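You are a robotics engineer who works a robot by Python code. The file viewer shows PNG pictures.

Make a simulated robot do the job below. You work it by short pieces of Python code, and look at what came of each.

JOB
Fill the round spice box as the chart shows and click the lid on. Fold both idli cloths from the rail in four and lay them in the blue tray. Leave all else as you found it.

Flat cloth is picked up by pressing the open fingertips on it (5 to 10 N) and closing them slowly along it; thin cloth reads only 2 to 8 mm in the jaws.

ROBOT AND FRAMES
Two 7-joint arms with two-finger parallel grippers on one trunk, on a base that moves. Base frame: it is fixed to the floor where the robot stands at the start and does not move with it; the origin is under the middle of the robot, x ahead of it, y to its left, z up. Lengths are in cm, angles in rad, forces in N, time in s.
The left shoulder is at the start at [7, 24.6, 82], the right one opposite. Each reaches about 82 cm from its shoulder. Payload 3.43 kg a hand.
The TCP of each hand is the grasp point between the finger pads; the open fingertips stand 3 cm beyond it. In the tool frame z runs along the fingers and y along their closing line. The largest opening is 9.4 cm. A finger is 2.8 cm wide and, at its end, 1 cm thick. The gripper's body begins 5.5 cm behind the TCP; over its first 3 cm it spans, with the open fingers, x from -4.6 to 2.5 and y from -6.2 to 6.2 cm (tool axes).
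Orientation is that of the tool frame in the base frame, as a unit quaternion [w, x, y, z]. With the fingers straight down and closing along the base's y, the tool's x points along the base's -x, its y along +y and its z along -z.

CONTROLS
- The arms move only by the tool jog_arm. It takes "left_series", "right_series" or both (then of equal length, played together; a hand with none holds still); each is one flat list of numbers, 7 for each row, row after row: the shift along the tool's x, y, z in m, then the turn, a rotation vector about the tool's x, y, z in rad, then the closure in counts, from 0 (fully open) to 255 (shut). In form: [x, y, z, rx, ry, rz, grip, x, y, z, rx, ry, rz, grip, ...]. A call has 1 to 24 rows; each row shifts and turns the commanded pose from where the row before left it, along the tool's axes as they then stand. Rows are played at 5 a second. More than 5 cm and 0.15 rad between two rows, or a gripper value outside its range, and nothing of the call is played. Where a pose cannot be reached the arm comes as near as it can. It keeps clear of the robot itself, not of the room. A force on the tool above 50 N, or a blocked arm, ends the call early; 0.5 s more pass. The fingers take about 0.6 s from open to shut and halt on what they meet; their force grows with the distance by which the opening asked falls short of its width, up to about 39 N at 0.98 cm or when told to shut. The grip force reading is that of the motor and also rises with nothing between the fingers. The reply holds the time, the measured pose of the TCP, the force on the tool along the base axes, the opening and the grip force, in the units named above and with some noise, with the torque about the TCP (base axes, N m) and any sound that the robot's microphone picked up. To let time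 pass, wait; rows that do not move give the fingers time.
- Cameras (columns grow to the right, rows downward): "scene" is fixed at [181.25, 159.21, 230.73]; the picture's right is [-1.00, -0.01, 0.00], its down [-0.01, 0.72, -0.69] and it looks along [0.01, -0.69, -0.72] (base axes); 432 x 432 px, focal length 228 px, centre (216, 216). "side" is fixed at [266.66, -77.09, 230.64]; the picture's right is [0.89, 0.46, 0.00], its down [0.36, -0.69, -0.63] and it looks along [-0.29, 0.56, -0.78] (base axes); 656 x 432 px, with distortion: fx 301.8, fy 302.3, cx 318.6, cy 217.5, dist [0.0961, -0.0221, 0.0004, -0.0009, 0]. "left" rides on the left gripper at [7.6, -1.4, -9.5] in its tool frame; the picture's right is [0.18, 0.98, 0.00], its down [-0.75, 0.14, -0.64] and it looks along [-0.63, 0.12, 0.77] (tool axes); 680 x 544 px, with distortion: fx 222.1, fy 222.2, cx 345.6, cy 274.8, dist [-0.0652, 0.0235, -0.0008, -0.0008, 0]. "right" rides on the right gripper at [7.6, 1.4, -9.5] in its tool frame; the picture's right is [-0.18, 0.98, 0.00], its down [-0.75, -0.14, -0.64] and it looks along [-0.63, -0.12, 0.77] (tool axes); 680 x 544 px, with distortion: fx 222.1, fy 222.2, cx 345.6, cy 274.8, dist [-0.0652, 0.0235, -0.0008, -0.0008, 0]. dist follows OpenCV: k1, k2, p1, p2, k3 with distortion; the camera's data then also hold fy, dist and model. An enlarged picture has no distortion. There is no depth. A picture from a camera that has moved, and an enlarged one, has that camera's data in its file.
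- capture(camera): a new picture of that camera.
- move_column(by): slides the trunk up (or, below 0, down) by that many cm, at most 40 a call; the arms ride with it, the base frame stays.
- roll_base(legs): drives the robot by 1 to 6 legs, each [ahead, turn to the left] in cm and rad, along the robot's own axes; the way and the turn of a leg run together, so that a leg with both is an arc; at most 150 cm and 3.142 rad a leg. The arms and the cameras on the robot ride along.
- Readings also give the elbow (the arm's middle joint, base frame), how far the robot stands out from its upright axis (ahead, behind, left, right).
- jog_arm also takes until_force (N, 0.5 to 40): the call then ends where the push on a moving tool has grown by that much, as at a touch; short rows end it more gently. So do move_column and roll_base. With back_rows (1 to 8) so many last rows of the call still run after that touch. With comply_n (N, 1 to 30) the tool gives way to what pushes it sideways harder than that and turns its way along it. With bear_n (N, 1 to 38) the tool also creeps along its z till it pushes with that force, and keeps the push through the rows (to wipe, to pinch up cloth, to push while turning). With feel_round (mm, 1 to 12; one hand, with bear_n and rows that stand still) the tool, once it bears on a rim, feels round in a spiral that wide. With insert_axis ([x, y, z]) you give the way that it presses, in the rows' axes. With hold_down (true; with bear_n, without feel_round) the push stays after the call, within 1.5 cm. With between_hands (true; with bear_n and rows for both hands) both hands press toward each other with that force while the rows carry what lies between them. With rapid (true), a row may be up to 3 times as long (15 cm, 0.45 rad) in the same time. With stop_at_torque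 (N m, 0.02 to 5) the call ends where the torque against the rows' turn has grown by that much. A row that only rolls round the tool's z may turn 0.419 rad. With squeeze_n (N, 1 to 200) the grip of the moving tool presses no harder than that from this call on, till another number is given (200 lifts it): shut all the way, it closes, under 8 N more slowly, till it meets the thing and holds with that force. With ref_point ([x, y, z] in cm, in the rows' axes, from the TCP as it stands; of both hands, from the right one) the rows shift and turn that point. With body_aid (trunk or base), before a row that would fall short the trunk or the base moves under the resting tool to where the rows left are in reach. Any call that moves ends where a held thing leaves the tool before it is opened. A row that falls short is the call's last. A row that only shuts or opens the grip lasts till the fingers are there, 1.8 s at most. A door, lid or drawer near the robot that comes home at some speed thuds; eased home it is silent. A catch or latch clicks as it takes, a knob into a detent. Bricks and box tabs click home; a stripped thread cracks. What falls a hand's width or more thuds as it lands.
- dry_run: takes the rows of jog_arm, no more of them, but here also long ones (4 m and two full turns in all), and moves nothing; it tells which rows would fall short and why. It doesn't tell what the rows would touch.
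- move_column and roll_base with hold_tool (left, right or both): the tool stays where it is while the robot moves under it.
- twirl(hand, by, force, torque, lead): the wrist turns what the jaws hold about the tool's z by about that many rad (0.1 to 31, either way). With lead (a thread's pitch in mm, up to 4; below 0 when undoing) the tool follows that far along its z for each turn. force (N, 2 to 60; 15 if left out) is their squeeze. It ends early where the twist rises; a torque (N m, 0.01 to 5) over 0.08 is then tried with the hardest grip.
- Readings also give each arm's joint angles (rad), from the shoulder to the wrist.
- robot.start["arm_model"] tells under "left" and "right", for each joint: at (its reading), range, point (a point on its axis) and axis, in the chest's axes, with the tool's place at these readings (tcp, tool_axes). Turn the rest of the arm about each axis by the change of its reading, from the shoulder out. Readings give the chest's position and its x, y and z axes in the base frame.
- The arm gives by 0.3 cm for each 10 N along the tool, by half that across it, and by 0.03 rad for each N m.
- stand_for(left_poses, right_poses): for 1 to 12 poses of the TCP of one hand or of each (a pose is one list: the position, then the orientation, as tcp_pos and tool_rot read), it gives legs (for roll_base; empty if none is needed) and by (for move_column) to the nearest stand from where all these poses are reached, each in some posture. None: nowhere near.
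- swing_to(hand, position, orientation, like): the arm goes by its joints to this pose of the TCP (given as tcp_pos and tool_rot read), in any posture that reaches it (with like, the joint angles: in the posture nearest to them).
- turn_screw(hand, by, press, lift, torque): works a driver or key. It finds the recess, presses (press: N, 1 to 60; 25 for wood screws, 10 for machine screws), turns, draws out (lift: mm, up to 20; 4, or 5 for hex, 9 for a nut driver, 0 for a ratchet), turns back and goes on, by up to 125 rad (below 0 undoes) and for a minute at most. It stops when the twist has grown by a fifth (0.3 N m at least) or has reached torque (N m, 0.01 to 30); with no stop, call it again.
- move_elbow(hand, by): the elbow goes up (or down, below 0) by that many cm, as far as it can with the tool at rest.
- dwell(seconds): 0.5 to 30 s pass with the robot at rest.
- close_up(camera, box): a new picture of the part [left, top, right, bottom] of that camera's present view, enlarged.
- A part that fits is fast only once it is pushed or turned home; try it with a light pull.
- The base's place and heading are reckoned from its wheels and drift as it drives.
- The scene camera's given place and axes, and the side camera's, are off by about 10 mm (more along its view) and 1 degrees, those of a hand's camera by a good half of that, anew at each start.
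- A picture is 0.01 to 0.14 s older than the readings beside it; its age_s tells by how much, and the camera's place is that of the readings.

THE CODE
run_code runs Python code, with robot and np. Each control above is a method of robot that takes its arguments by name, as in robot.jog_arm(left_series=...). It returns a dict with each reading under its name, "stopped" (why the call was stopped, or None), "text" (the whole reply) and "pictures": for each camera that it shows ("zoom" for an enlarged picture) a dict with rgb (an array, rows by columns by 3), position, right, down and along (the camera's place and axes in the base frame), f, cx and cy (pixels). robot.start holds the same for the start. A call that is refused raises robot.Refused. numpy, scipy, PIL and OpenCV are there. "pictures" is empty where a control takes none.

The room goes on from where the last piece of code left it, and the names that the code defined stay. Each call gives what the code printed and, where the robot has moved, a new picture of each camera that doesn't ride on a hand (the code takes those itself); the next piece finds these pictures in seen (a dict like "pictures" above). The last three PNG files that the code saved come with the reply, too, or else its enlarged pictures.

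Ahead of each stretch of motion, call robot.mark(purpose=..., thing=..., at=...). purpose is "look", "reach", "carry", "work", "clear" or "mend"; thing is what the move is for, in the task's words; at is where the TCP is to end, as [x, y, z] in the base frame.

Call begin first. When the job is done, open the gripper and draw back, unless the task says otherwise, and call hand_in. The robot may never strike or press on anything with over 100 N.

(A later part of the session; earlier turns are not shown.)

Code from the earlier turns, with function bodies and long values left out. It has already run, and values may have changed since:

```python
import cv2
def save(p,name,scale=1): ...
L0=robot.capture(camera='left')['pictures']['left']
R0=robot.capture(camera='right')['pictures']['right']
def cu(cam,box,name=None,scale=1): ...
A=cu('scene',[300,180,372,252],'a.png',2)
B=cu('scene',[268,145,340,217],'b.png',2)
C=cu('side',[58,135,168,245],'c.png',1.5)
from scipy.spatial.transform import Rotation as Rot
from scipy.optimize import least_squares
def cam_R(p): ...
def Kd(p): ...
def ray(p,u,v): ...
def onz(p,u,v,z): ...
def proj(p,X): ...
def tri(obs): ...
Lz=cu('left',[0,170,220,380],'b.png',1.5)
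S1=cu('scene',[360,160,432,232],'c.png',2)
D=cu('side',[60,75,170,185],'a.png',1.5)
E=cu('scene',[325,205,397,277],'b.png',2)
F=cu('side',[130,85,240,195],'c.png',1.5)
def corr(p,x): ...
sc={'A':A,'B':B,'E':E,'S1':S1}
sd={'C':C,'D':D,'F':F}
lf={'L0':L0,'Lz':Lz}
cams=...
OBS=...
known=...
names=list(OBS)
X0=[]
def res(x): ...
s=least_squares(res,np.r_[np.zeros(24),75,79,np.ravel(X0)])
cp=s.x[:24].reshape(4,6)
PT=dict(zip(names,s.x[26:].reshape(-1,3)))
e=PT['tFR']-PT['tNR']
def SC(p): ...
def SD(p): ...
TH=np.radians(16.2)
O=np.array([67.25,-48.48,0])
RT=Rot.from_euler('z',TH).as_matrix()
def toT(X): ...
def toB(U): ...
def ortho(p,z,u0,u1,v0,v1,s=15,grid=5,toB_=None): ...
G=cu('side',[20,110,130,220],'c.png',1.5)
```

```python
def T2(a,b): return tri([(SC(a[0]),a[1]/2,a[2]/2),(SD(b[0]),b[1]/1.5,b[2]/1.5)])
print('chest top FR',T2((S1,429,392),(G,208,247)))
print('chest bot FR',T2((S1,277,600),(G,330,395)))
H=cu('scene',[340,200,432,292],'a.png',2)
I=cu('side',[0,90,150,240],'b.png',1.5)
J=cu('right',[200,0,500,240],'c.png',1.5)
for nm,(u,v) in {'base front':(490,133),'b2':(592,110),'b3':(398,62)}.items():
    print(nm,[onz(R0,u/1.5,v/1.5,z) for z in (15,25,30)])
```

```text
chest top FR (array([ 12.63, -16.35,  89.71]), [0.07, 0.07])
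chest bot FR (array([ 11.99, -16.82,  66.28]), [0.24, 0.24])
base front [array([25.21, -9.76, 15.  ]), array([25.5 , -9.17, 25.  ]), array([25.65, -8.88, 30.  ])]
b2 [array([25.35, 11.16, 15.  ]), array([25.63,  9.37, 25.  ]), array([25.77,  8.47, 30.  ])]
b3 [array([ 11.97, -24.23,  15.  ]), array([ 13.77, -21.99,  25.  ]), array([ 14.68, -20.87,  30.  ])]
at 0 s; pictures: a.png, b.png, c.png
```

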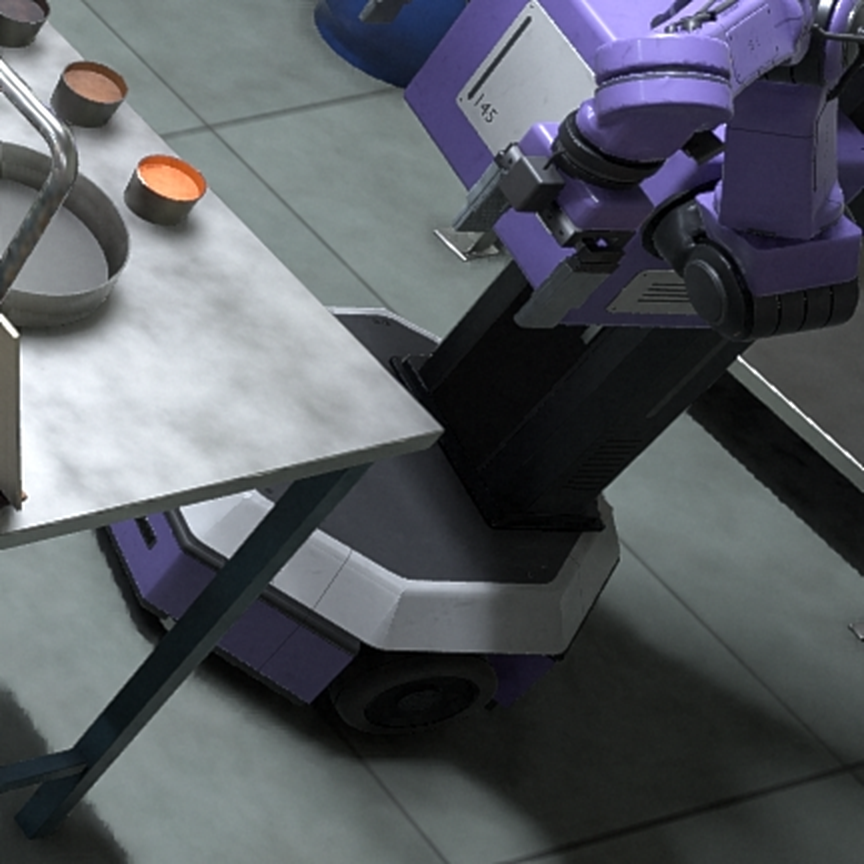

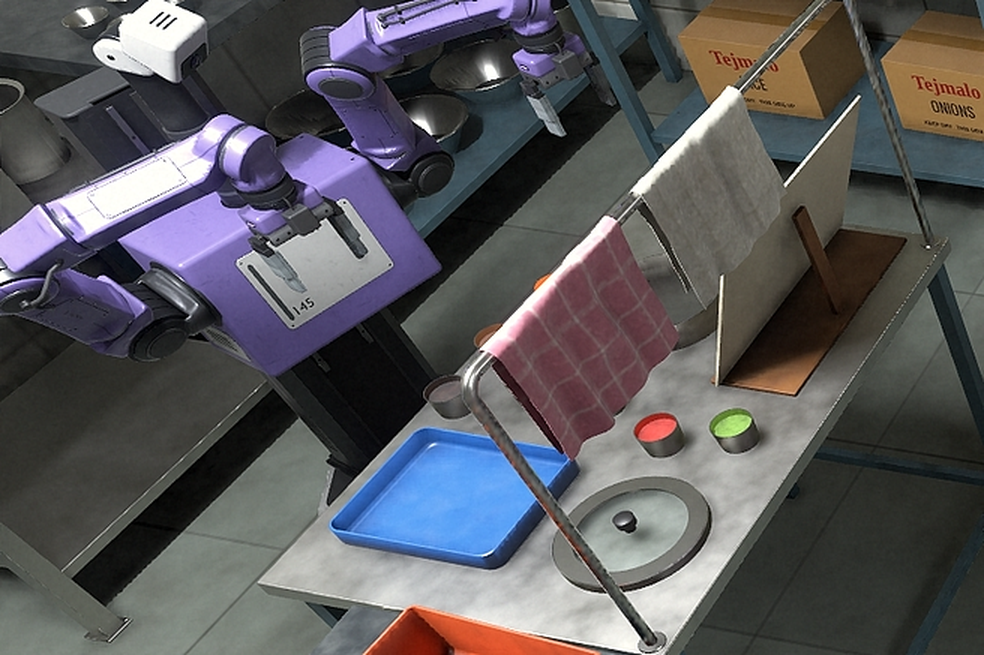

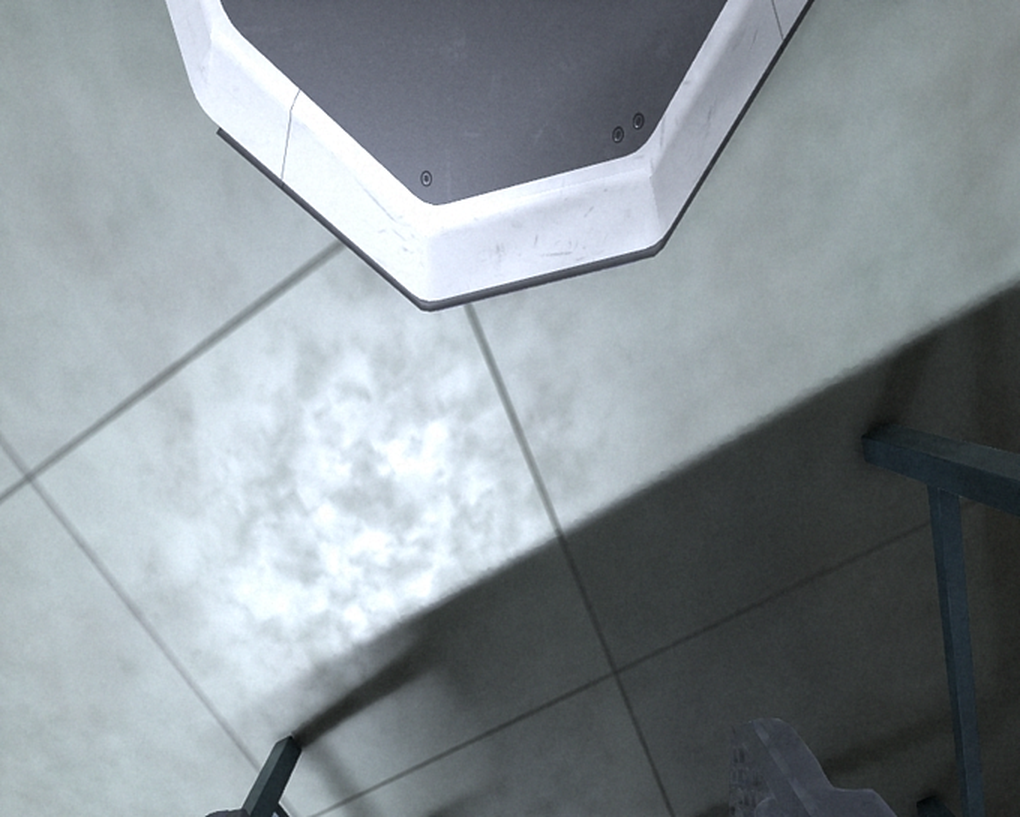

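```python
for nm,(u,v) in {'legL':(868,462),'legL2':(880,428),'legR':(290,737),'legR2':(300,745)}.items(): print(nm,toT(onz(J,u/1.5,v/1.5,0)))
print('column front',[onz(SC(H),492/2,526/2,z) for z in (22,26,30)], 'base side',[onz(SC(H),562/2,655/2,z) for z in (18,22)])
print('pink near BL', toT(onz(SC(B),362/2,447/2,109)),toT(onz(SC(B),362/2,447/2,108)))
def onu(p,u,v,U):
    o,d=ray(p,u,v); o=toT(o); d=d@RT; return o+d*(U-o[0])/d[0]
def onv(p,u,v,V):
    o,d=ray(p,u,v); o=toT(o); d=d@RT; return o+d*(V-o[1])/d[1]
print('pink near BL',onv(SC(B),362/2,447/2,30.2),'far',onv(SC(B),330/2,462/2,30.2))
print('pink near BR',onv(SD(C),522/1.5,352/1.5,7),'far',onv(SD(C),535/1.5,361/1.5,7))
print('white near BR',onv(SD(D),673/1.5,487/1.5,35.8),'far',onv(SD(D),699/1.5,512/1.5,35.8))
AM=robot.start['arm_model']
def fk(side,q,full=False):
    m=AM[side]; Rm=np.eye(3); t=np.zeros(3); pts=[]; axs=[]
    for i in range(7):
        p=Rm@np.array(m['point'][i])+t; a=Rm@np.array(m['axis'][i]); a/=np.linalg.norm(a)
        Ri=Rot.from_rotvec(a*(q[i]-m['at'][i])).as_matrix()
        Rm=Ri@Rm; t=Ri@(t-p)+p; pts.append(p); axs.append(a)
    P=Rm@np.array(m['tcp'])+t; Rt=Rm@np.array(m['tool_axes']).T
    return (P,Rt,np.array(pts),np.array(axs)) if full else (P,Rt)
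def ik(side,P,Rt,q0,it=150):
    q=np.array(q0,float); lo,hi=np.array(AM[side]['range']).T; lo=lo+.03; hi=hi-.03
    for _ in range(it):
        p,r,pts,axs=fk(side,q,True)
        e=np.r_[(P-p)/30,Rot.from_matrix(Rt@r.T).as_rotvec()]
        if np.linalg.norm(e)<1e-4: break
        Jm=np.r_[np.cross(axs,p-pts).T/30,axs.T]
        dq=Jm.T@np.linalg.solve(Jm@Jm.T+1e-3*np.eye(6),e); dq*=min(1,.3/np.abs(dq).max())
        q=np.clip(q+dq,lo,hi)
    return q,np.linalg.norm(P-p),np.linalg.norm(e[3:])
for side in('left','right'):
    q=np.array(AM[side]['at']); 
    for e in (.035,.3,.6,1.0,2.0,2.51):
        q[3]=e; p=fk(side,q,True)[2]; print(side,e,np.linalg.norm(p[5]-p[1]).round(1),end='; ')
    print()
```

```text
legL [ 5.88 88.08  0.  ]
legL2 [ 3.   89.86  0.  ]
legR [3.09 4.53 0.  ]
legR2 [4.83 5.1  0.  ]
column front [array([-8.42,  9.52, 22.  ]), array([-4.78, 12.39, 26.  ]), array([-1.14, 15.26, 30.  ])] base side [array([-11.07,  24.16,  18.  ]), array([-7.45, 26.69, 22.  ])]
pink near BL [ 57.31  29.88 109.  ] [ 56.41  28.75 108.  ]
pink near BL [ 57.57  30.2  109.28] far [ 59.88  30.2  108.35]
pink near BR [ 59.8    7.   110.34] far [ 60.54   7.   109.34]
white near BR [ 59.36  35.8  111.25] far [ 60.84  35.8  108.36]
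left 0.035 62.5; left 0.3 62.6; left 0.6 61.4; left 1.0 57.6; left 2.0 38.9; left 2.51 25.4; 
right 0.035 62.5; right 0.3 62.6; right 0.6 61.4; right 1.0 57.6; right 2.0 38.9; right 2.51 25.4;
at 0 s; pictures: none, as the robot has not moved
```

```python
def drive_end(st,legs):
    x,y,h=st
    for l,a in legs:
        if abs(a)<1e-6: x+=l*np.cos(h); y+=l*np.sin(h)
        else: r=l/a; x+=r*(np.sin(h+a)-np.sin(h)); y-=r*(np.cos(h+a)-np.cos(h)); h+=a
    return np.array([x,y,h])
goal=np.r_[toB([-27,39,0])[:2],TH]; st=robot.start['robot x, y, heading']
f=lambda x:(drive_end(st,[[6,x[0]],[x[1],0],[10,x[2]]])-goal)
x=least_squares(f,[-.7,20,1]).x; legs=[[6,float(x[0])],[float(x[1]),0],[10,float(x[2])]]; print(legs,goal)
robot.mark(purpose='reach',thing='turmeric cup',at=[float(a) for a in toB([18.3,76.2,123])])
r=robot.move_column(by=24); print(r['stopped'])
r=robot.roll_base(legs=legs); print(r['text']); last=r
L1=robot.capture(camera='left')['pictures']['left']; R1=robot.capture(camera='right')['pictures']['right']
save(np.rot90(L1['rgb'],2),'a.png',1.5); save(np.rot90(R1['rgb'],2),'b.png',1.5)
```

```text
[[6, -0.7475478246025439], [21.185928483136706, 0], [10, 1.0312911634256252]] [ 30.44 -18.56   0.28]
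None
t: 9.9
left_tcp_pos: [63.41, 29.67, 122.88]
left_tool_rot: [0.001, -0.146, 0.989, 0.0]
left_ft_force: [-0.2, -0.1, 0.0]
left_moment: [0.01, -0.03, -0.01]
left_opening: 9.4
left_gripper_force: 0.0
left_joint angles: [2.779, -0.271, -0.82, 1.26, 1.262, -2.244, 0.155]
left_elbow: [43.5, 4.6, 132.0]
right_tcp_pos: [66.34, -14.68, 117.3]
right_tool_rot: [-0.001, -0.147, 0.989, 0.001]
right_ft_force: [-0.5, 0.2, 0.2]
right_moment: [-0.01, -0.07, 0.0]
right_opening: 9.4
right_gripper_force: 0.1
right_joint angles: [2.623, 0.483, 1.302, 1.714, 0.101, -2.124, 1.901]
right_elbow: [61.2, -47.0, 129.1]
trunk travel left (down, up): [-64.1, 19.9]
robot x, y, heading: [30.82, -19.29, 0.29]
stands out: [50.0, 27.0, 44.0, 42.0]
chest position: [30.75, -19.14, 106.06]
chest axes: [[0.9573, 0.2891, 0.0001], [-0.2891, 0.9573, 0.0003], [0.0, -0.0003, 1.0]]
at 10 s; pictures: scene, side, a.png, b.png
```

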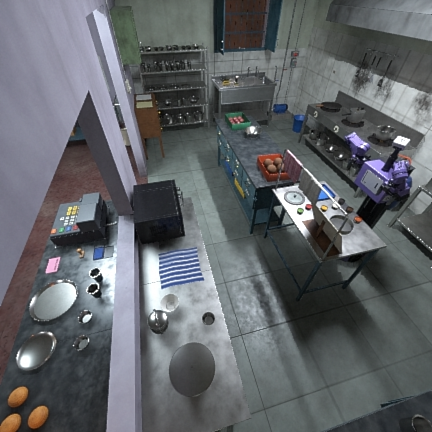

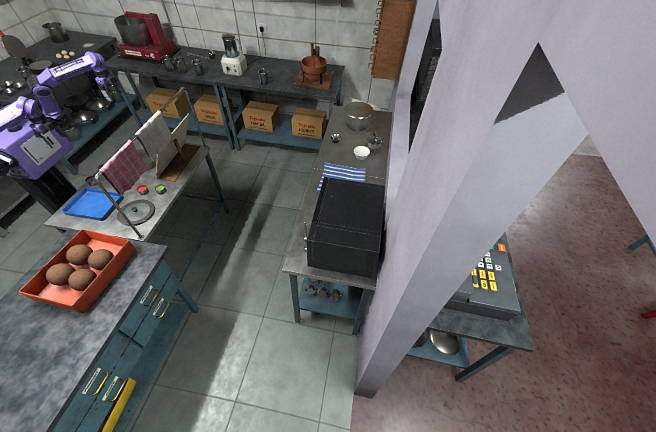

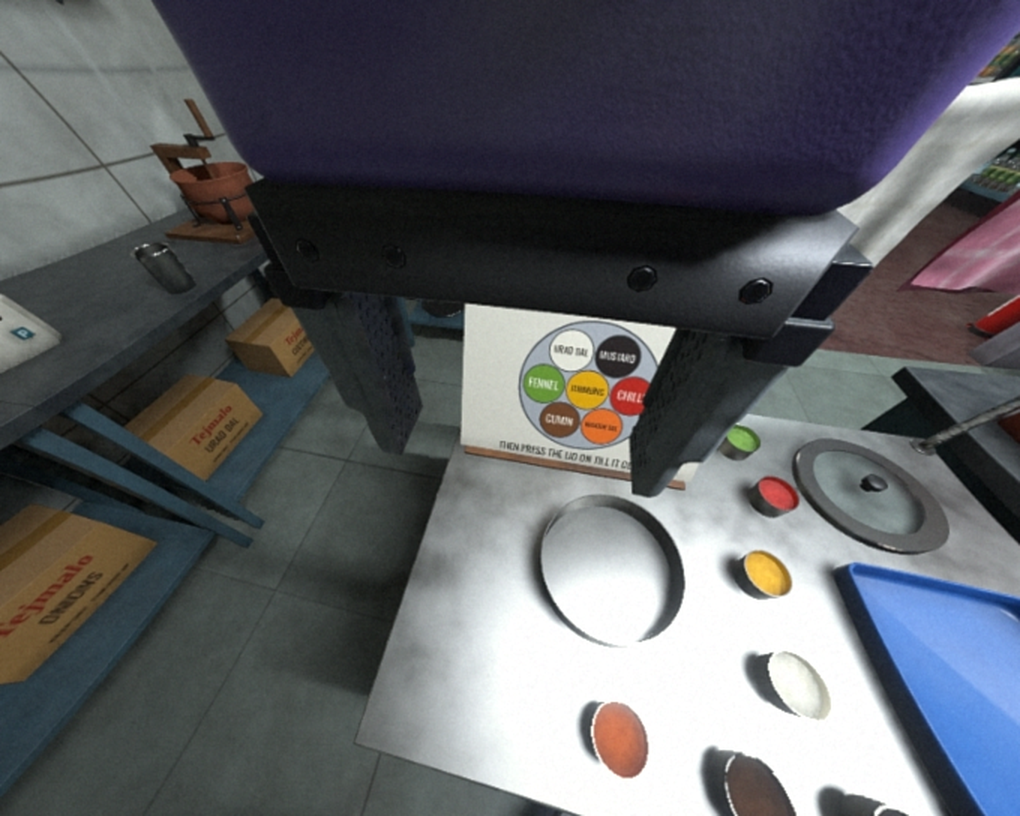

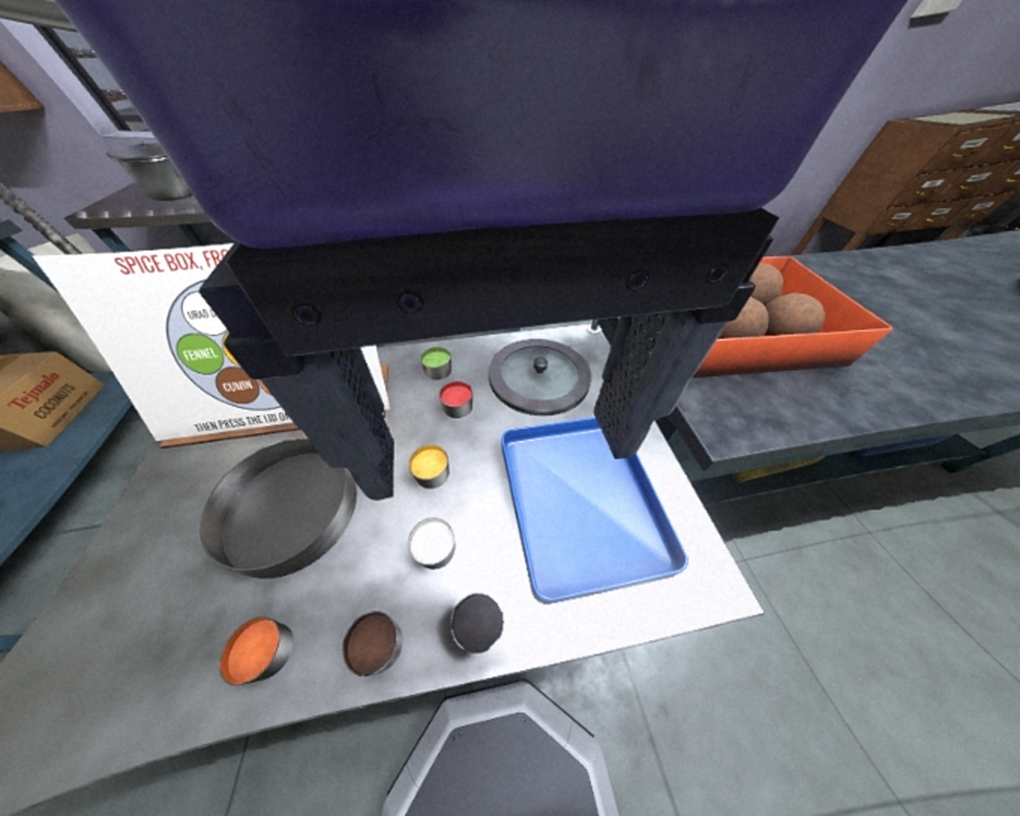

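```python
def rbox(x0,y0,x1,y1,s=1.5):  # box in the 180-degree turned, 1.5x picture -> box in the camera's picture
    return [680-x1/s,544-y1/s,680-x0/s,544-y0/s]
def cur(cam,b,name=None,s=1.5):
    p=cu(cam,[float(a) for a in rbox(*b)])
    if name: save(np.rot90(p['rgb'],2),name,s)
    return p
La=cur('left',(450,290,720,500),'a.png')
Lb=cur('left',(520,470,820,710),'b.png')
Rb=cur('right',(180,400,480,640),'c.png')
```

```text
at 10 s; pictures: a.png, b.png, c.png
```

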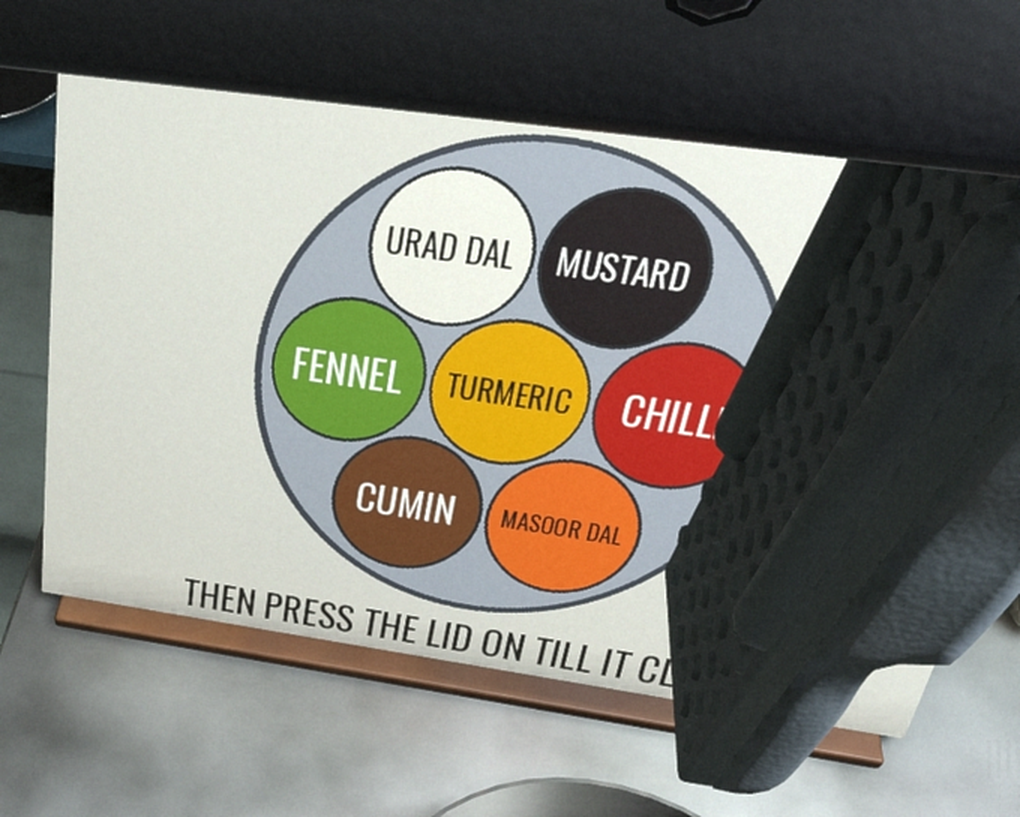

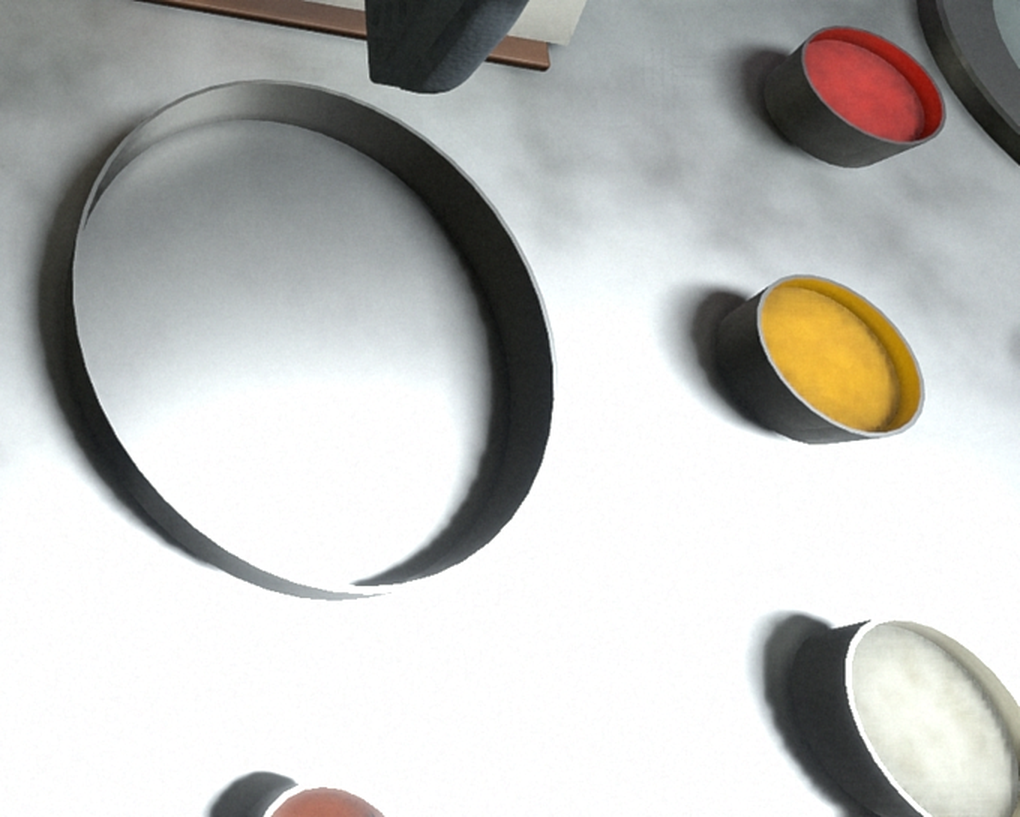

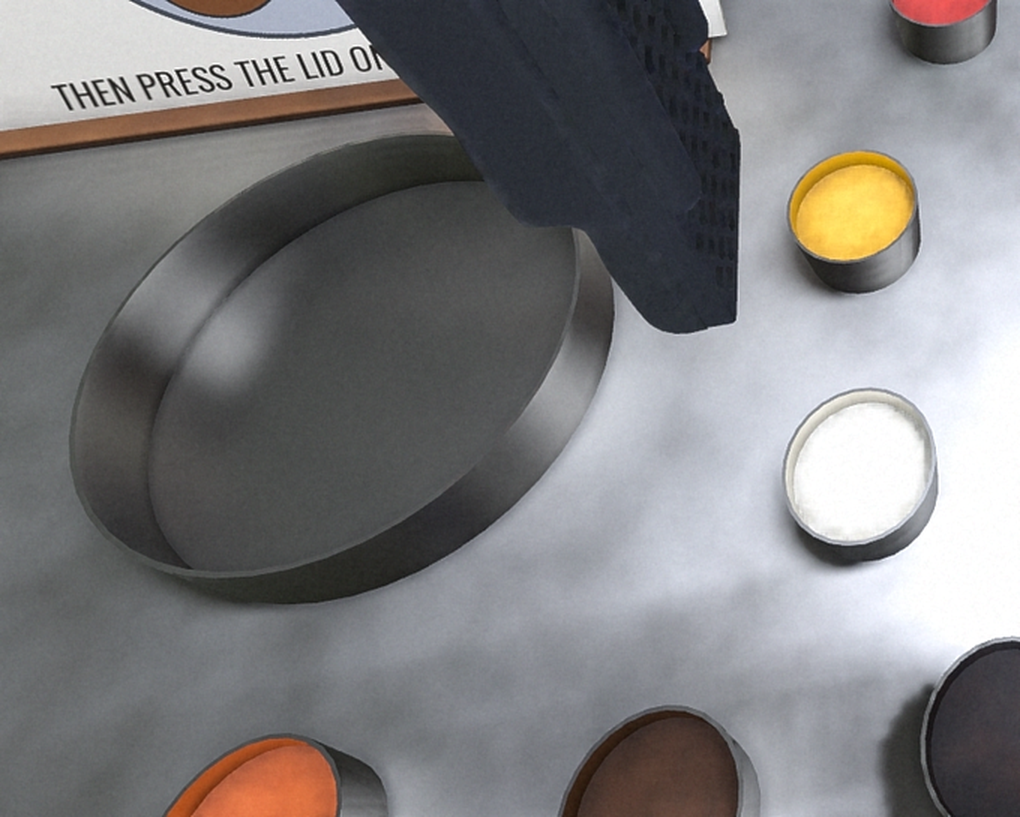

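```python
from scipy import ndimage as ndi
from scipy.optimize import minimize
def q2R(q): return Rot.from_quat([q[1],q[2],q[3],q[0]]).as_matrix()
def R2q(Rm): x,y,z,w=Rot.from_matrix(Rm).as_quat(); return [float(w),float(x),float(y),float(z)]
MOUNT={'left':np.zeros(6),'right':np.zeros(6)}
CAM0={'left':np.array([7.6,-1.4,-9.5]),'right':np.array([7.6,1.4,-9.5])}
def HC(p,m=None):
    # correct a hand camera's picture by the mount error (in camera axes)
    x=MOUNT[p['cam']] if m is None else m
    Rm=cam_R(p); q=dict(p); R2=Rot.from_rotvec(x[:3]).as_matrix()@Rm
    q['right'],q['down'],q['along']=R2; q['position']=np.array(p['position'])+Rm.T@x[3:]; return q
def shot(cam):
    p=robot.capture(camera=cam)['pictures'][cam]; p['cam']=cam; return p
def zoom_on(cam,U,rad,full=None):
    full=full or shot(cam)
    a=np.linspace(0,2*np.pi,16); X=toB(np.array(U)+rad*np.c_[np.cos(a),np.sin(a),0*a])
    uv=proj(HC(full),X); lo=uv.min(0); hi=uv.max(0); c=(lo+hi)/2; h=np.maximum((hi-lo)/2,[40,32])
    b=[max(0,c[0]-h[0]),max(0,c[1]-h[1]),min(680,c[0]+h[0]),min(544,c[1]+h[1])]
    if b[2]-b[0]<10 or b[3]-b[1]<10: return None
    p=cu(cam,[float(x) for x in b]); p['cam']=cam; return p
def fit_circle(p,U,r,search=1.2,rs=(-.12,0,.12),s=30,w=1.5,arc=None):
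    z=U[2]; m=r+search+.8
    im=ortho(p,z,U[0]-m,U[0]+m,U[1]-m,U[1]+m,s,0)
    g=ndi.gaussian_filter(im.astype(float),(w,w,0)); gy=np.gradient(g,axis=0); gx=np.gradient(g,axis=1)
    a=np.linspace(0,2*np.pi,180,endpoint=False) if arc is None else np.radians(np.linspace(*arc,180))
    ca,sa=np.cos(a),np.sin(a)
    def sc(x):
        X=x[0]+x[2]*ca; Y=x[1]+x[2]*sa
        v=np.sqrt(sum((ndi.map_coordinates(gx[...,k],[Y,X],order=1)*ca+ndi.map_coordinates(gy[...,k],[Y,X],order=1)*sa)**2 for k in range(3)))
        return -np.mean(np.sqrt(np.minimum(v,25)))
    c0=m*s; st=np.arange(-search*s,search*s+1,3)
    cand=sorted((sc([c0+dx,c0+dy,(r+dr)*s]),dx,dy,dr) for dx in st for dy in st for dr in rs)[0]
    o=minimize(sc,[c0+cand[1],c0+cand[2],(r+cand[3])*s],method='Nelder-Mead',options=dict(initial_simplex=np.array([c0+cand[1],c0+cand[2],(r+cand[3])*s])+np.r_[np.zeros((1,3)),np.eye(3)*1.5],xatol=.05))
    x=o.x; vis=im.copy()
    for t in a[::6]: cv2.circle(vis,(int(round(x[0]+x[2]*np.cos(t))),int(round(x[1]+x[2]*np.sin(t)))),1,(255,0,255),-1)
    return np.array([U[0]+m-x[1]/s,U[1]+m-x[0]/s,z]),x[2]/s,vis
def tile(ims,name,n=4,sz=300):
    ims=[cv2.resize(i,(sz,sz),interpolation=cv2.INTER_AREA) for i in ims]
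    while len(ims)%n: ims.append(np.zeros_like(ims[0]))
    save(np.vstack([np.hstack(ims[i:i+n]) for i in range(0,len(ims),n)]),name)
CUP={k:toT(PT[k]) for k in('yellow','white','mustard','cumin','orange','red','green')}
L1['cam']='left';R1['cam']='right'
V1={}; vis=[]
for cam,full in(('left',L1),('right',R1)):
    for k,U in CUP.items():
        if cam=='left' and k in('mustard','cumin'): continue
        p=zoom_on(cam,U,5.5,full); c,r_,v=fit_circle(p,U,2.92,search=1.6); V1[cam,k]=(p,c,r_); vis.append(v); print(cam,k,c,round(r_,2))
tile(vis,'a.png')
```

```text
left yellow [28.71 39.48 82.22] 3.02
left white [16.47 39.91 82.18] 3.01
left orange [ 7.74 60.84 82.22] 2.92
left red [42.1  34.08 82.22] 3.05
left green [52.8  37.   82.24] 3.05
right yellow [28.31 40.74 82.22] 2.92
right white [16.35 40.84 82.18] 3.06
right mustard [ 6.19 36.06 82.23] 2.91
right cumin [ 6.13 48.15 82.23] 2.9
right orange [ 7.6  61.38 82.22] 2.92
right red [41.5  35.37 82.22] 2.91
right green [51.89 38.52 82.24] 2.91
at 10 s; pictures: a.png
```

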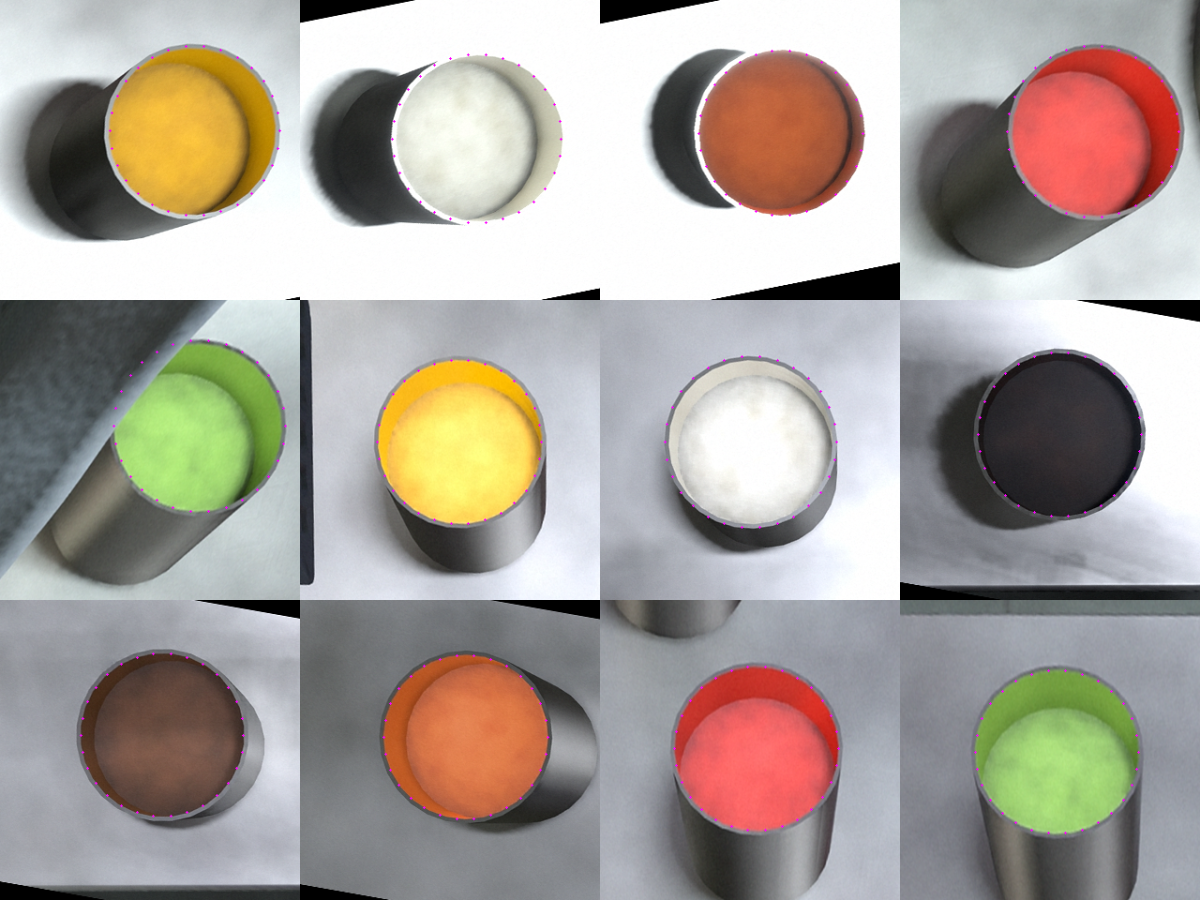

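```python
vis=[]
BOX=np.array([26.4,63.2,83.4]); LID=np.array([48,17.5,79.6])
for cam,full in(('left',L1),('right',R1)):
    p=zoom_on(cam,BOX,12.5,full); c,r_,v=fit_circle(p,BOX,9.8,search=1.5,rs=(-.2,0,.2),s=20); V1[cam,'box']=(p,c,r_); vis.append(v); print(cam,'box',c,round(r_,2))
    p=zoom_on(cam,LID,13,full); c,r_,v=fit_circle(p,LID,10.2,search=2,rs=(-.2,0,.2),s=20); V1[cam,'lid']=(p,c,r_); vis.append(v); print(cam,'lid',c,round(r_,2))
tile(vis,'a.png',2,560)
def tool_pts(r,side,P): return np.array(r[side+'_tcp_pos'])+np.array(P)@q2R(r[side+'_tool_rot']).T
FT={}
for cam,nm in(('left','b.png'),('right','c.png')):
    p=cu(cam,[215,180,475,320]); p['cam']=cam; FT[cam]=(p,dict(last))
    im=cv2.resize(p['rgb'],None,fx=2,fy=2,interpolation=cv2.INTER_CUBIC)
    for y in(-4.7,4.7,-5.7,5.7):
        for x in(-1.4,1.4):
            uv=proj(p,tool_pts(last,cam,[[x,y,3]]))[0]*2; cv2.circle(im,(int(uv[0]),int(uv[1])),3,(255,0,0),-1)
    save(im[150:950],nm)
```

```text
left box [26.07 61.96 83.4 ] 9.89
left lid [47.64 16.21 79.6 ] 10.42
right box [25.53 62.24 83.4 ] 9.83
right lid [47.07 18.26 79.6 ] 10.18
at 10 s; pictures: a.png, b.png, c.png
```

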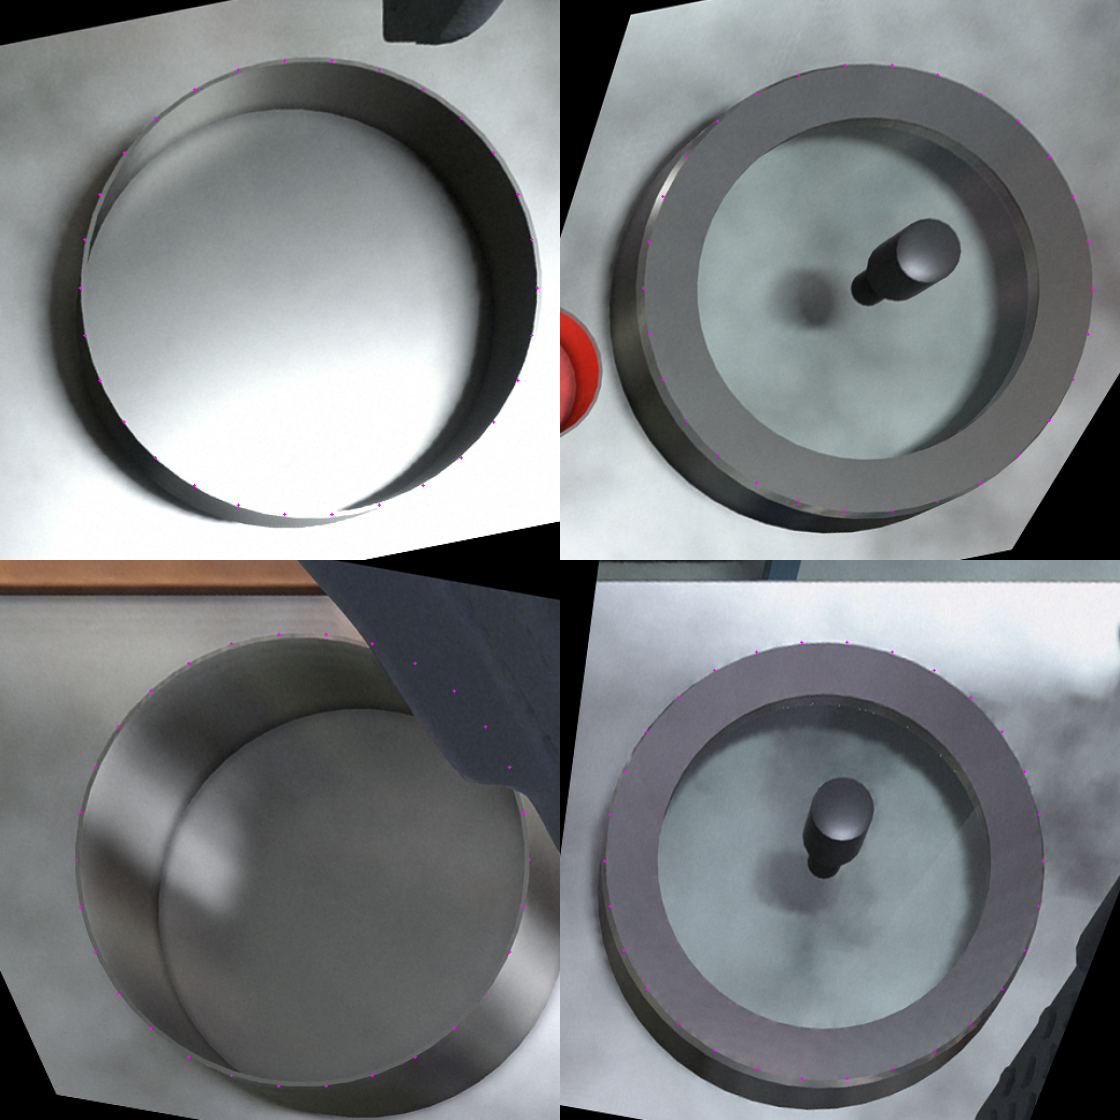

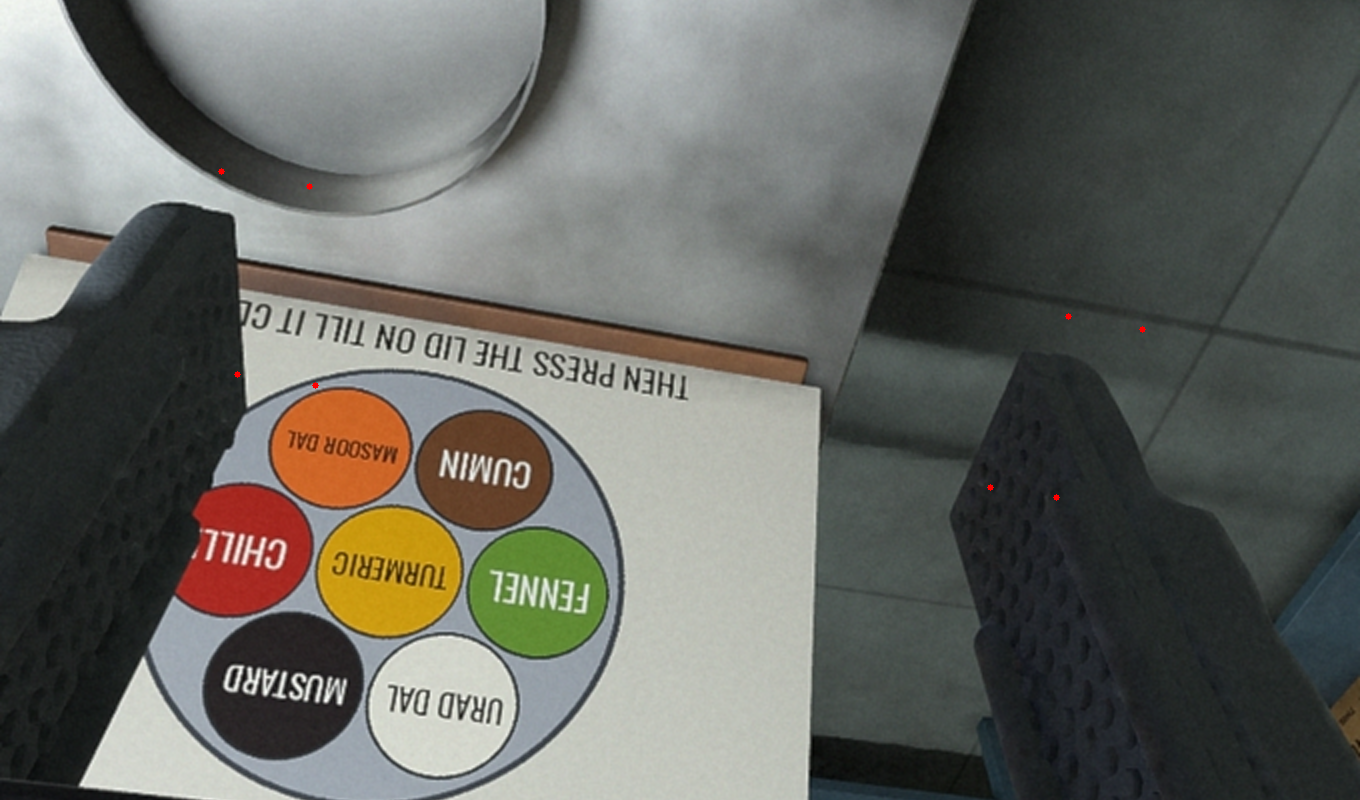

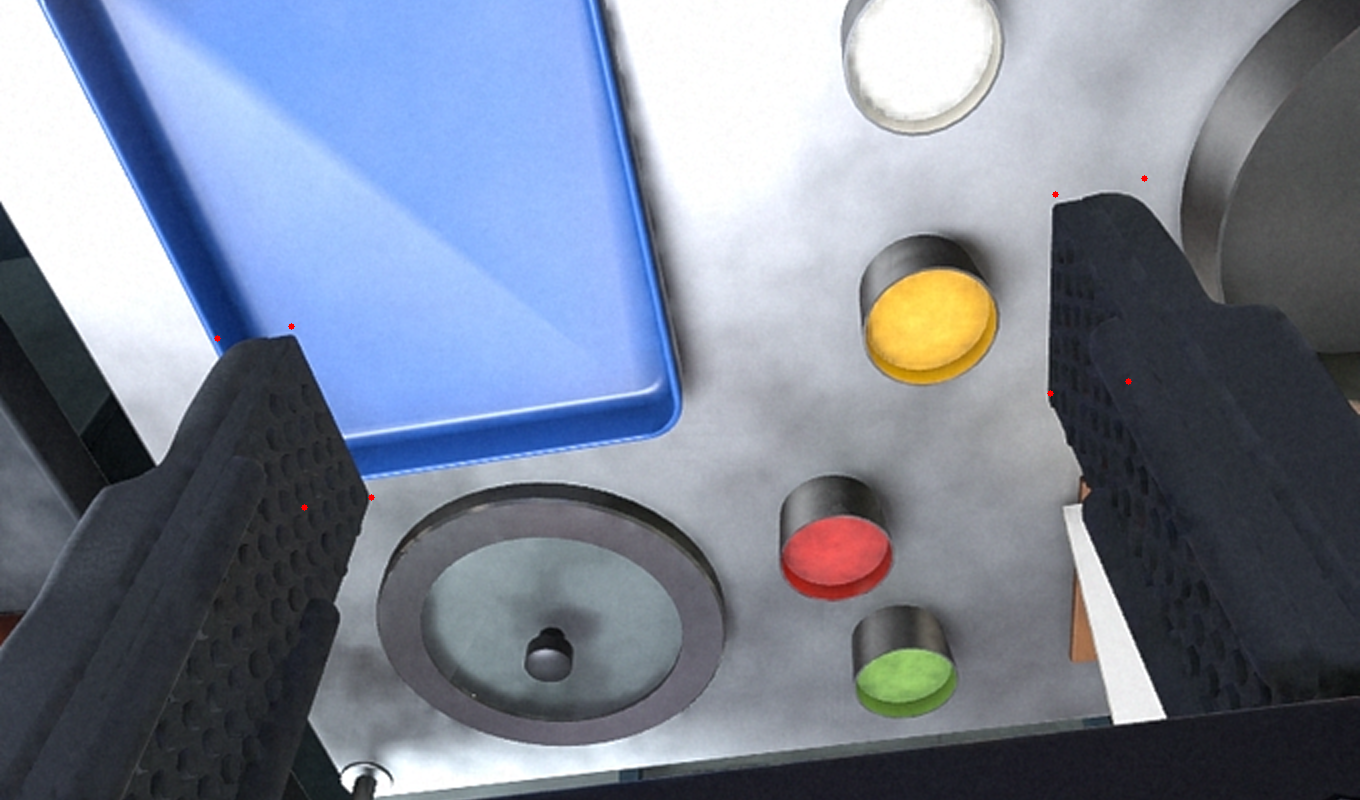

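```python
FTO={'left':[((1,-1),233,215),((-1,-1),245,412),((1,1),1020,354),((-1,1),950,517)],
     'right':[((1,-1),293,336),((-1,-1),368,499),((1,1),1053,205),((-1,1),1050,400)]}
OB=[]  # (name, picture, pixel of the circle's centre, weight)
def add_obs(name,p,c,pc=None):
    uv=proj(pc or p,toB(c))[0]; OB.append((name,p,uv))
for (cam,k),(p,c,r_) in V1.items():
    if (cam,k)!=('left','green'): add_obs(k,p,c)
ZG={'box':83.4,'lid':79.6}
def bundle(OB,verbose=True):
    nm=sorted({o[0] for o in OB}); cups=[n for n in nm if n.split('#')[0] in CUP]
    X0=[]
    for n in nm:
        o=[o for o in OB if o[0]==n][0]; X0.append(onz(o[1],*o[2],ZG.get(n.split('#')[0],82.2)))
    def res(x):
        m={'left':x[:6],'right':x[6:12]}; w,zt,zc,hy=x[12:16]; P=dict(zip(nm,x[16:].reshape(-1,3))); r=[]
        for n,p,uv in OB:
            o,d=ray(HC(p,m[p['cam']]),*uv); e=P[n]-o; L_=e@d; r+=list((e-d*L_)/(0.06+0.0015*L_))
        for cam in FTO:
            p,rr=FT[cam]
            for (sx,sy),u,v in FTO[cam]:
                o,d=ray(HC(p,m[cam]),u/2+.25,(v+150)/2+.25); e=tool_pts(rr,cam,[sx*w,sy*hy,zt])-o; r+=list((e-d*(e@d))/0.05)
            r+=list(m[cam][:3]/0.008)+list(m[cam][3:]/0.5)
        r+=[(w-1.38)/.05,(zt-3)/.1,(hy-4.7)/.05,(zc-82.2)/1.]+[(P[n][2]-zc)/.03 for n in cups if '#' not in n]
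        return np.array(r)
    s=least_squares(res,np.r_[MOUNT['left'],MOUNT['right'],1.4,3,82.2,4.7,np.ravel(X0)],loss='soft_l1')
    MOUNT['left']=s.x[:6]; MOUNT['right']=s.x[6:12]; P={n:toT(X) for n,X in zip(nm,s.x[16:].reshape(-1,3))}
    if verbose:
        for c in MOUNT: print(c,np.degrees(MOUNT[c][:3]),MOUNT[c][3:])
        print('w,zt,zc,hy',s.x[12:16],'cost',round(s.cost,1),len(OB))
        for n in nm: print(n,P[n])
    return P
P=bundle(OB)
p,rr=FT['right']; Rt=q2R(rr['right_tool_rot'])
for u,v in[(1053,205),(1120,193),(1150,210),(1222,305),(1270,310),(1330,380)]:
    o,d=ray(HC(p),u/2,(v+150)/2); o=(o-rr['right_tcp_pos'])@Rt; d=d@Rt; print(o+d*(1.38-o[0])/d[0])
```

```text
left [-0.17 -0.41  0.14] [ 0.61 -0.4   0.43]
right [0.01 0.   0.07] [ 0.01 -0.07 -0.08]
w,zt,zc,hy [ 1.35  2.98 81.88  4.72] cost 3.2 15
box [25.86 62.78 82.59]
cumin [ 6.05 48.26 81.88]
green [52.21 38.59 81.88]
lid [46.97 18.29 79.67]
mustard [ 6.12 36.08 81.88]
orange [ 7.52 61.62 81.88]
red [41.72 35.42 81.88]
white [16.33 40.93 81.88]
yellow [28.42 40.75 81.88]
[1.38 4.7  2.98]
[1.38 5.46 2.99]
[1.38 5.64 2.46]
[1.38 5.65 0.3 ]
[1.38 6.02 0.08]
[ 1.38  6.04 -1.15]
at 10 s; pictures: none, as the robot has not moved
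```

```python
from scipy.spatial.transform import Slerp
R0m=np.diag([-1.,1,-1])
def Rd(yaw=0,tilt=0,roll=0):
    # table-frame orientation: fingers down, leaning forward by tilt (about the closing line), turned by yaw
    return Rot.from_euler('z',yaw,degrees=True).as_matrix()@Rot.from_euler('y',-tilt,degrees=True).as_matrix()@Rot.from_euler('x',roll,degrees=True).as_matrix()@R0m
def pose(side,r=None):
    r=r or last; return toT(r[side+'_tcp_pos']),RT.T@q2R(r[side+'_tool_rot'])
GR={'left':0.,'right':0.}
def cnt(w): return float(np.clip(255*(1-w/9.4),0,255))
def dense(side,wps,blend=4.):
    p0,r0=pose(side); Ps=[p0]; Rs=[r0]; Gs=[GR[side]]
    for w in wps:
        Ps.append(np.array(w[0],float)); Rs.append(Rs[-1] if len(w)<2 or w[1] is None else w[1]); Gs.append(Gs[-1] if len(w)<3 or w[2] is None else cnt(w[2]))
    Ps=np.array(Ps); n=len(Ps)-1; t=np.linspace(0,n,n*100+1)
    X=np.stack([np.interp(t,range(n+1),Ps[:,k]) for k in range(3)],1)
    for i in range(1,n):
        l0=np.linalg.norm(Ps[i]-Ps[i-1]); l1=np.linalg.norm(Ps[i+1]-Ps[i])
        if min(l0,l1)<1e-3: continue
        b=min(blend,.5*l0,.5*l1); a0=b/l0; a1=b/l1; m=(t>i-a0)&(t<i+a1)
        s=np.where(t[m]<i,.5*(t[m]-(i-a0))/a0,.5+.5*(t[m]-i)/a1)[:,None]
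        X[m]=(1-s)**2*(Ps[i]+(Ps[i-1]-Ps[i])*a0)+2*s*(1-s)*Ps[i]+s*s*(Ps[i]+(Ps[i+1]-Ps[i])*a1)
    return X,Slerp(range(n+1),Rot.from_matrix(Rs))(t),np.interp(t,range(n+1),Gs)
def plan(paths,v=3.6,w=.125,blend=4.,nmin=2,ease=True):
    Dn={s:dense(s,wp,blend) for s,wp in paths.items()}
    same=len({len(d[0]) for d in Dn.values()})==1
    cs={}
    for s,(X,Rr,G) in Dn.items():
        cs[s]=np.maximum(np.linalg.norm(np.diff(X,axis=0),axis=1)/v,(Rr[:-1].inv()*Rr[1:]).magnitude()/w)+1e-6
    if same: m=np.max(list(cs.values()),0); cs={s:m for s in cs}
    T=max(c.sum() for c in cs.values()); n=max(nmin,int(np.ceil(T+(1.6 if ease else 0))))
    sp=np.ones(n)
    if ease and n>=4: sp[0]=.55; sp[-1]=.3; sp[-2]=.65
    f=np.r_[0,np.cumsum(sp)]/sp.sum(); out={}
    for s,(X,Rr,G) in Dn.items():
        c=np.r_[0,np.cumsum(cs[s])]; k=np.interp(f*c[-1],c,np.arange(len(c)))
        Pk=np.stack([np.interp(k,np.arange(len(c)),X[:,j]) for j in range(3)],1); Rk=Slerp(np.arange(len(c)),Rr)(k); Gk=np.interp(k,np.arange(len(c)),G)
        out[s]=[list(Rk[i].inv().apply(Pk[i+1]-Pk[i])/100)+list((Rk[i].inv()*Rk[i+1]).as_rotvec())+[round(float(Gk[i+1]),1)] for i in range(n)]
    return out
def flat(rows): return [float(x) for r in rows for x in r]
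def show(r=None,sides=('left','right')):
    r=r or last
    for s in sides:
        p,Rm=pose(s,r); z=Rm[:,2]; y=Rm[:,1]
        print(s,'T',p,'z',np.round(z,3).tolist(),'y',np.round(y,3).tolist(),'F',np.round(np.array(r[s+'_ft_force'])@RT,1),'open',r[s+'_opening'],'gf',r[s+'_gripper_force'],'elb',toT(r[s+'_elbow']).round(0),'q',r[s+'_joint angles'])
    extra=[l for l in r['text'].split('\n') if not l.startswith(('left_','right_','t:','chest','stands','robot x','trunk travel'))]
    print('t',r['t'],'stopped:',r['stopped'],extra,'chest',toT(r['chest position']))
def jog(rows,quiet=False,**kw):
    global last
    n=len(next(iter(rows.values()))); k=int(np.ceil(n/24)); m=int(np.ceil(n/k))
    for i in range(0,n,m):
        last=robot.jog_arm(**{s+'_series':flat(rw[i:i+m]) for s,rw in rows.items()},**kw)
        for s,rw in rows.items(): GR[s]=rw[i:i+m][-1][6]
        if last['stopped']: break
    if not quiet: show(sides=list(rows))
    return last
def dry(rows):
    n=len(next(iter(rows.values())))
    print(n,'rows:',robot.dry_run(**{s+'_series':flat(rw[:24]) for s,rw in rows.items()})['text'])
def mark(purpose,thing,U): robot.mark(purpose=purpose,thing=thing,at=[round(float(a),1) for a in toB(U)])
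show()
y=P['yellow']
rows=plan({'left':[([y[0]-2,y[1]+5,97],Rd(0),8.0),([y[0],y[1],90],Rd(0),8.0)],'right':[([18,12,108],Rd(0))]},blend=6)
dry(rows)
```

```text
left T [ 18.12  76.12 122.88] z [0.002, -0.0, -1.0] y [-0.01, 1.0, -0.0] F [-0.2 -0.   0. ] open 9.4 gf 0.0 elb [ -8.  58. 132.] q [2.779, -0.271, -0.82, 1.26, 1.262, -2.244, 0.155]
right T [  8.56  32.71 117.3 ] z [-0.002, 0.002, -1.0] y [-0.012, 1.0, 0.002] F [-0.4  0.3  0.2] open 9.4 gf 0.1 elb [ -5.   3. 129.] q [2.623, 0.483, 1.302, 1.714, 0.101, -2.124, 1.901]
t 9.9 stopped: None [] chest [-26.87  38.36 106.06]
16 rows: every row is in reach
at 10 s; pictures: scene, side
```

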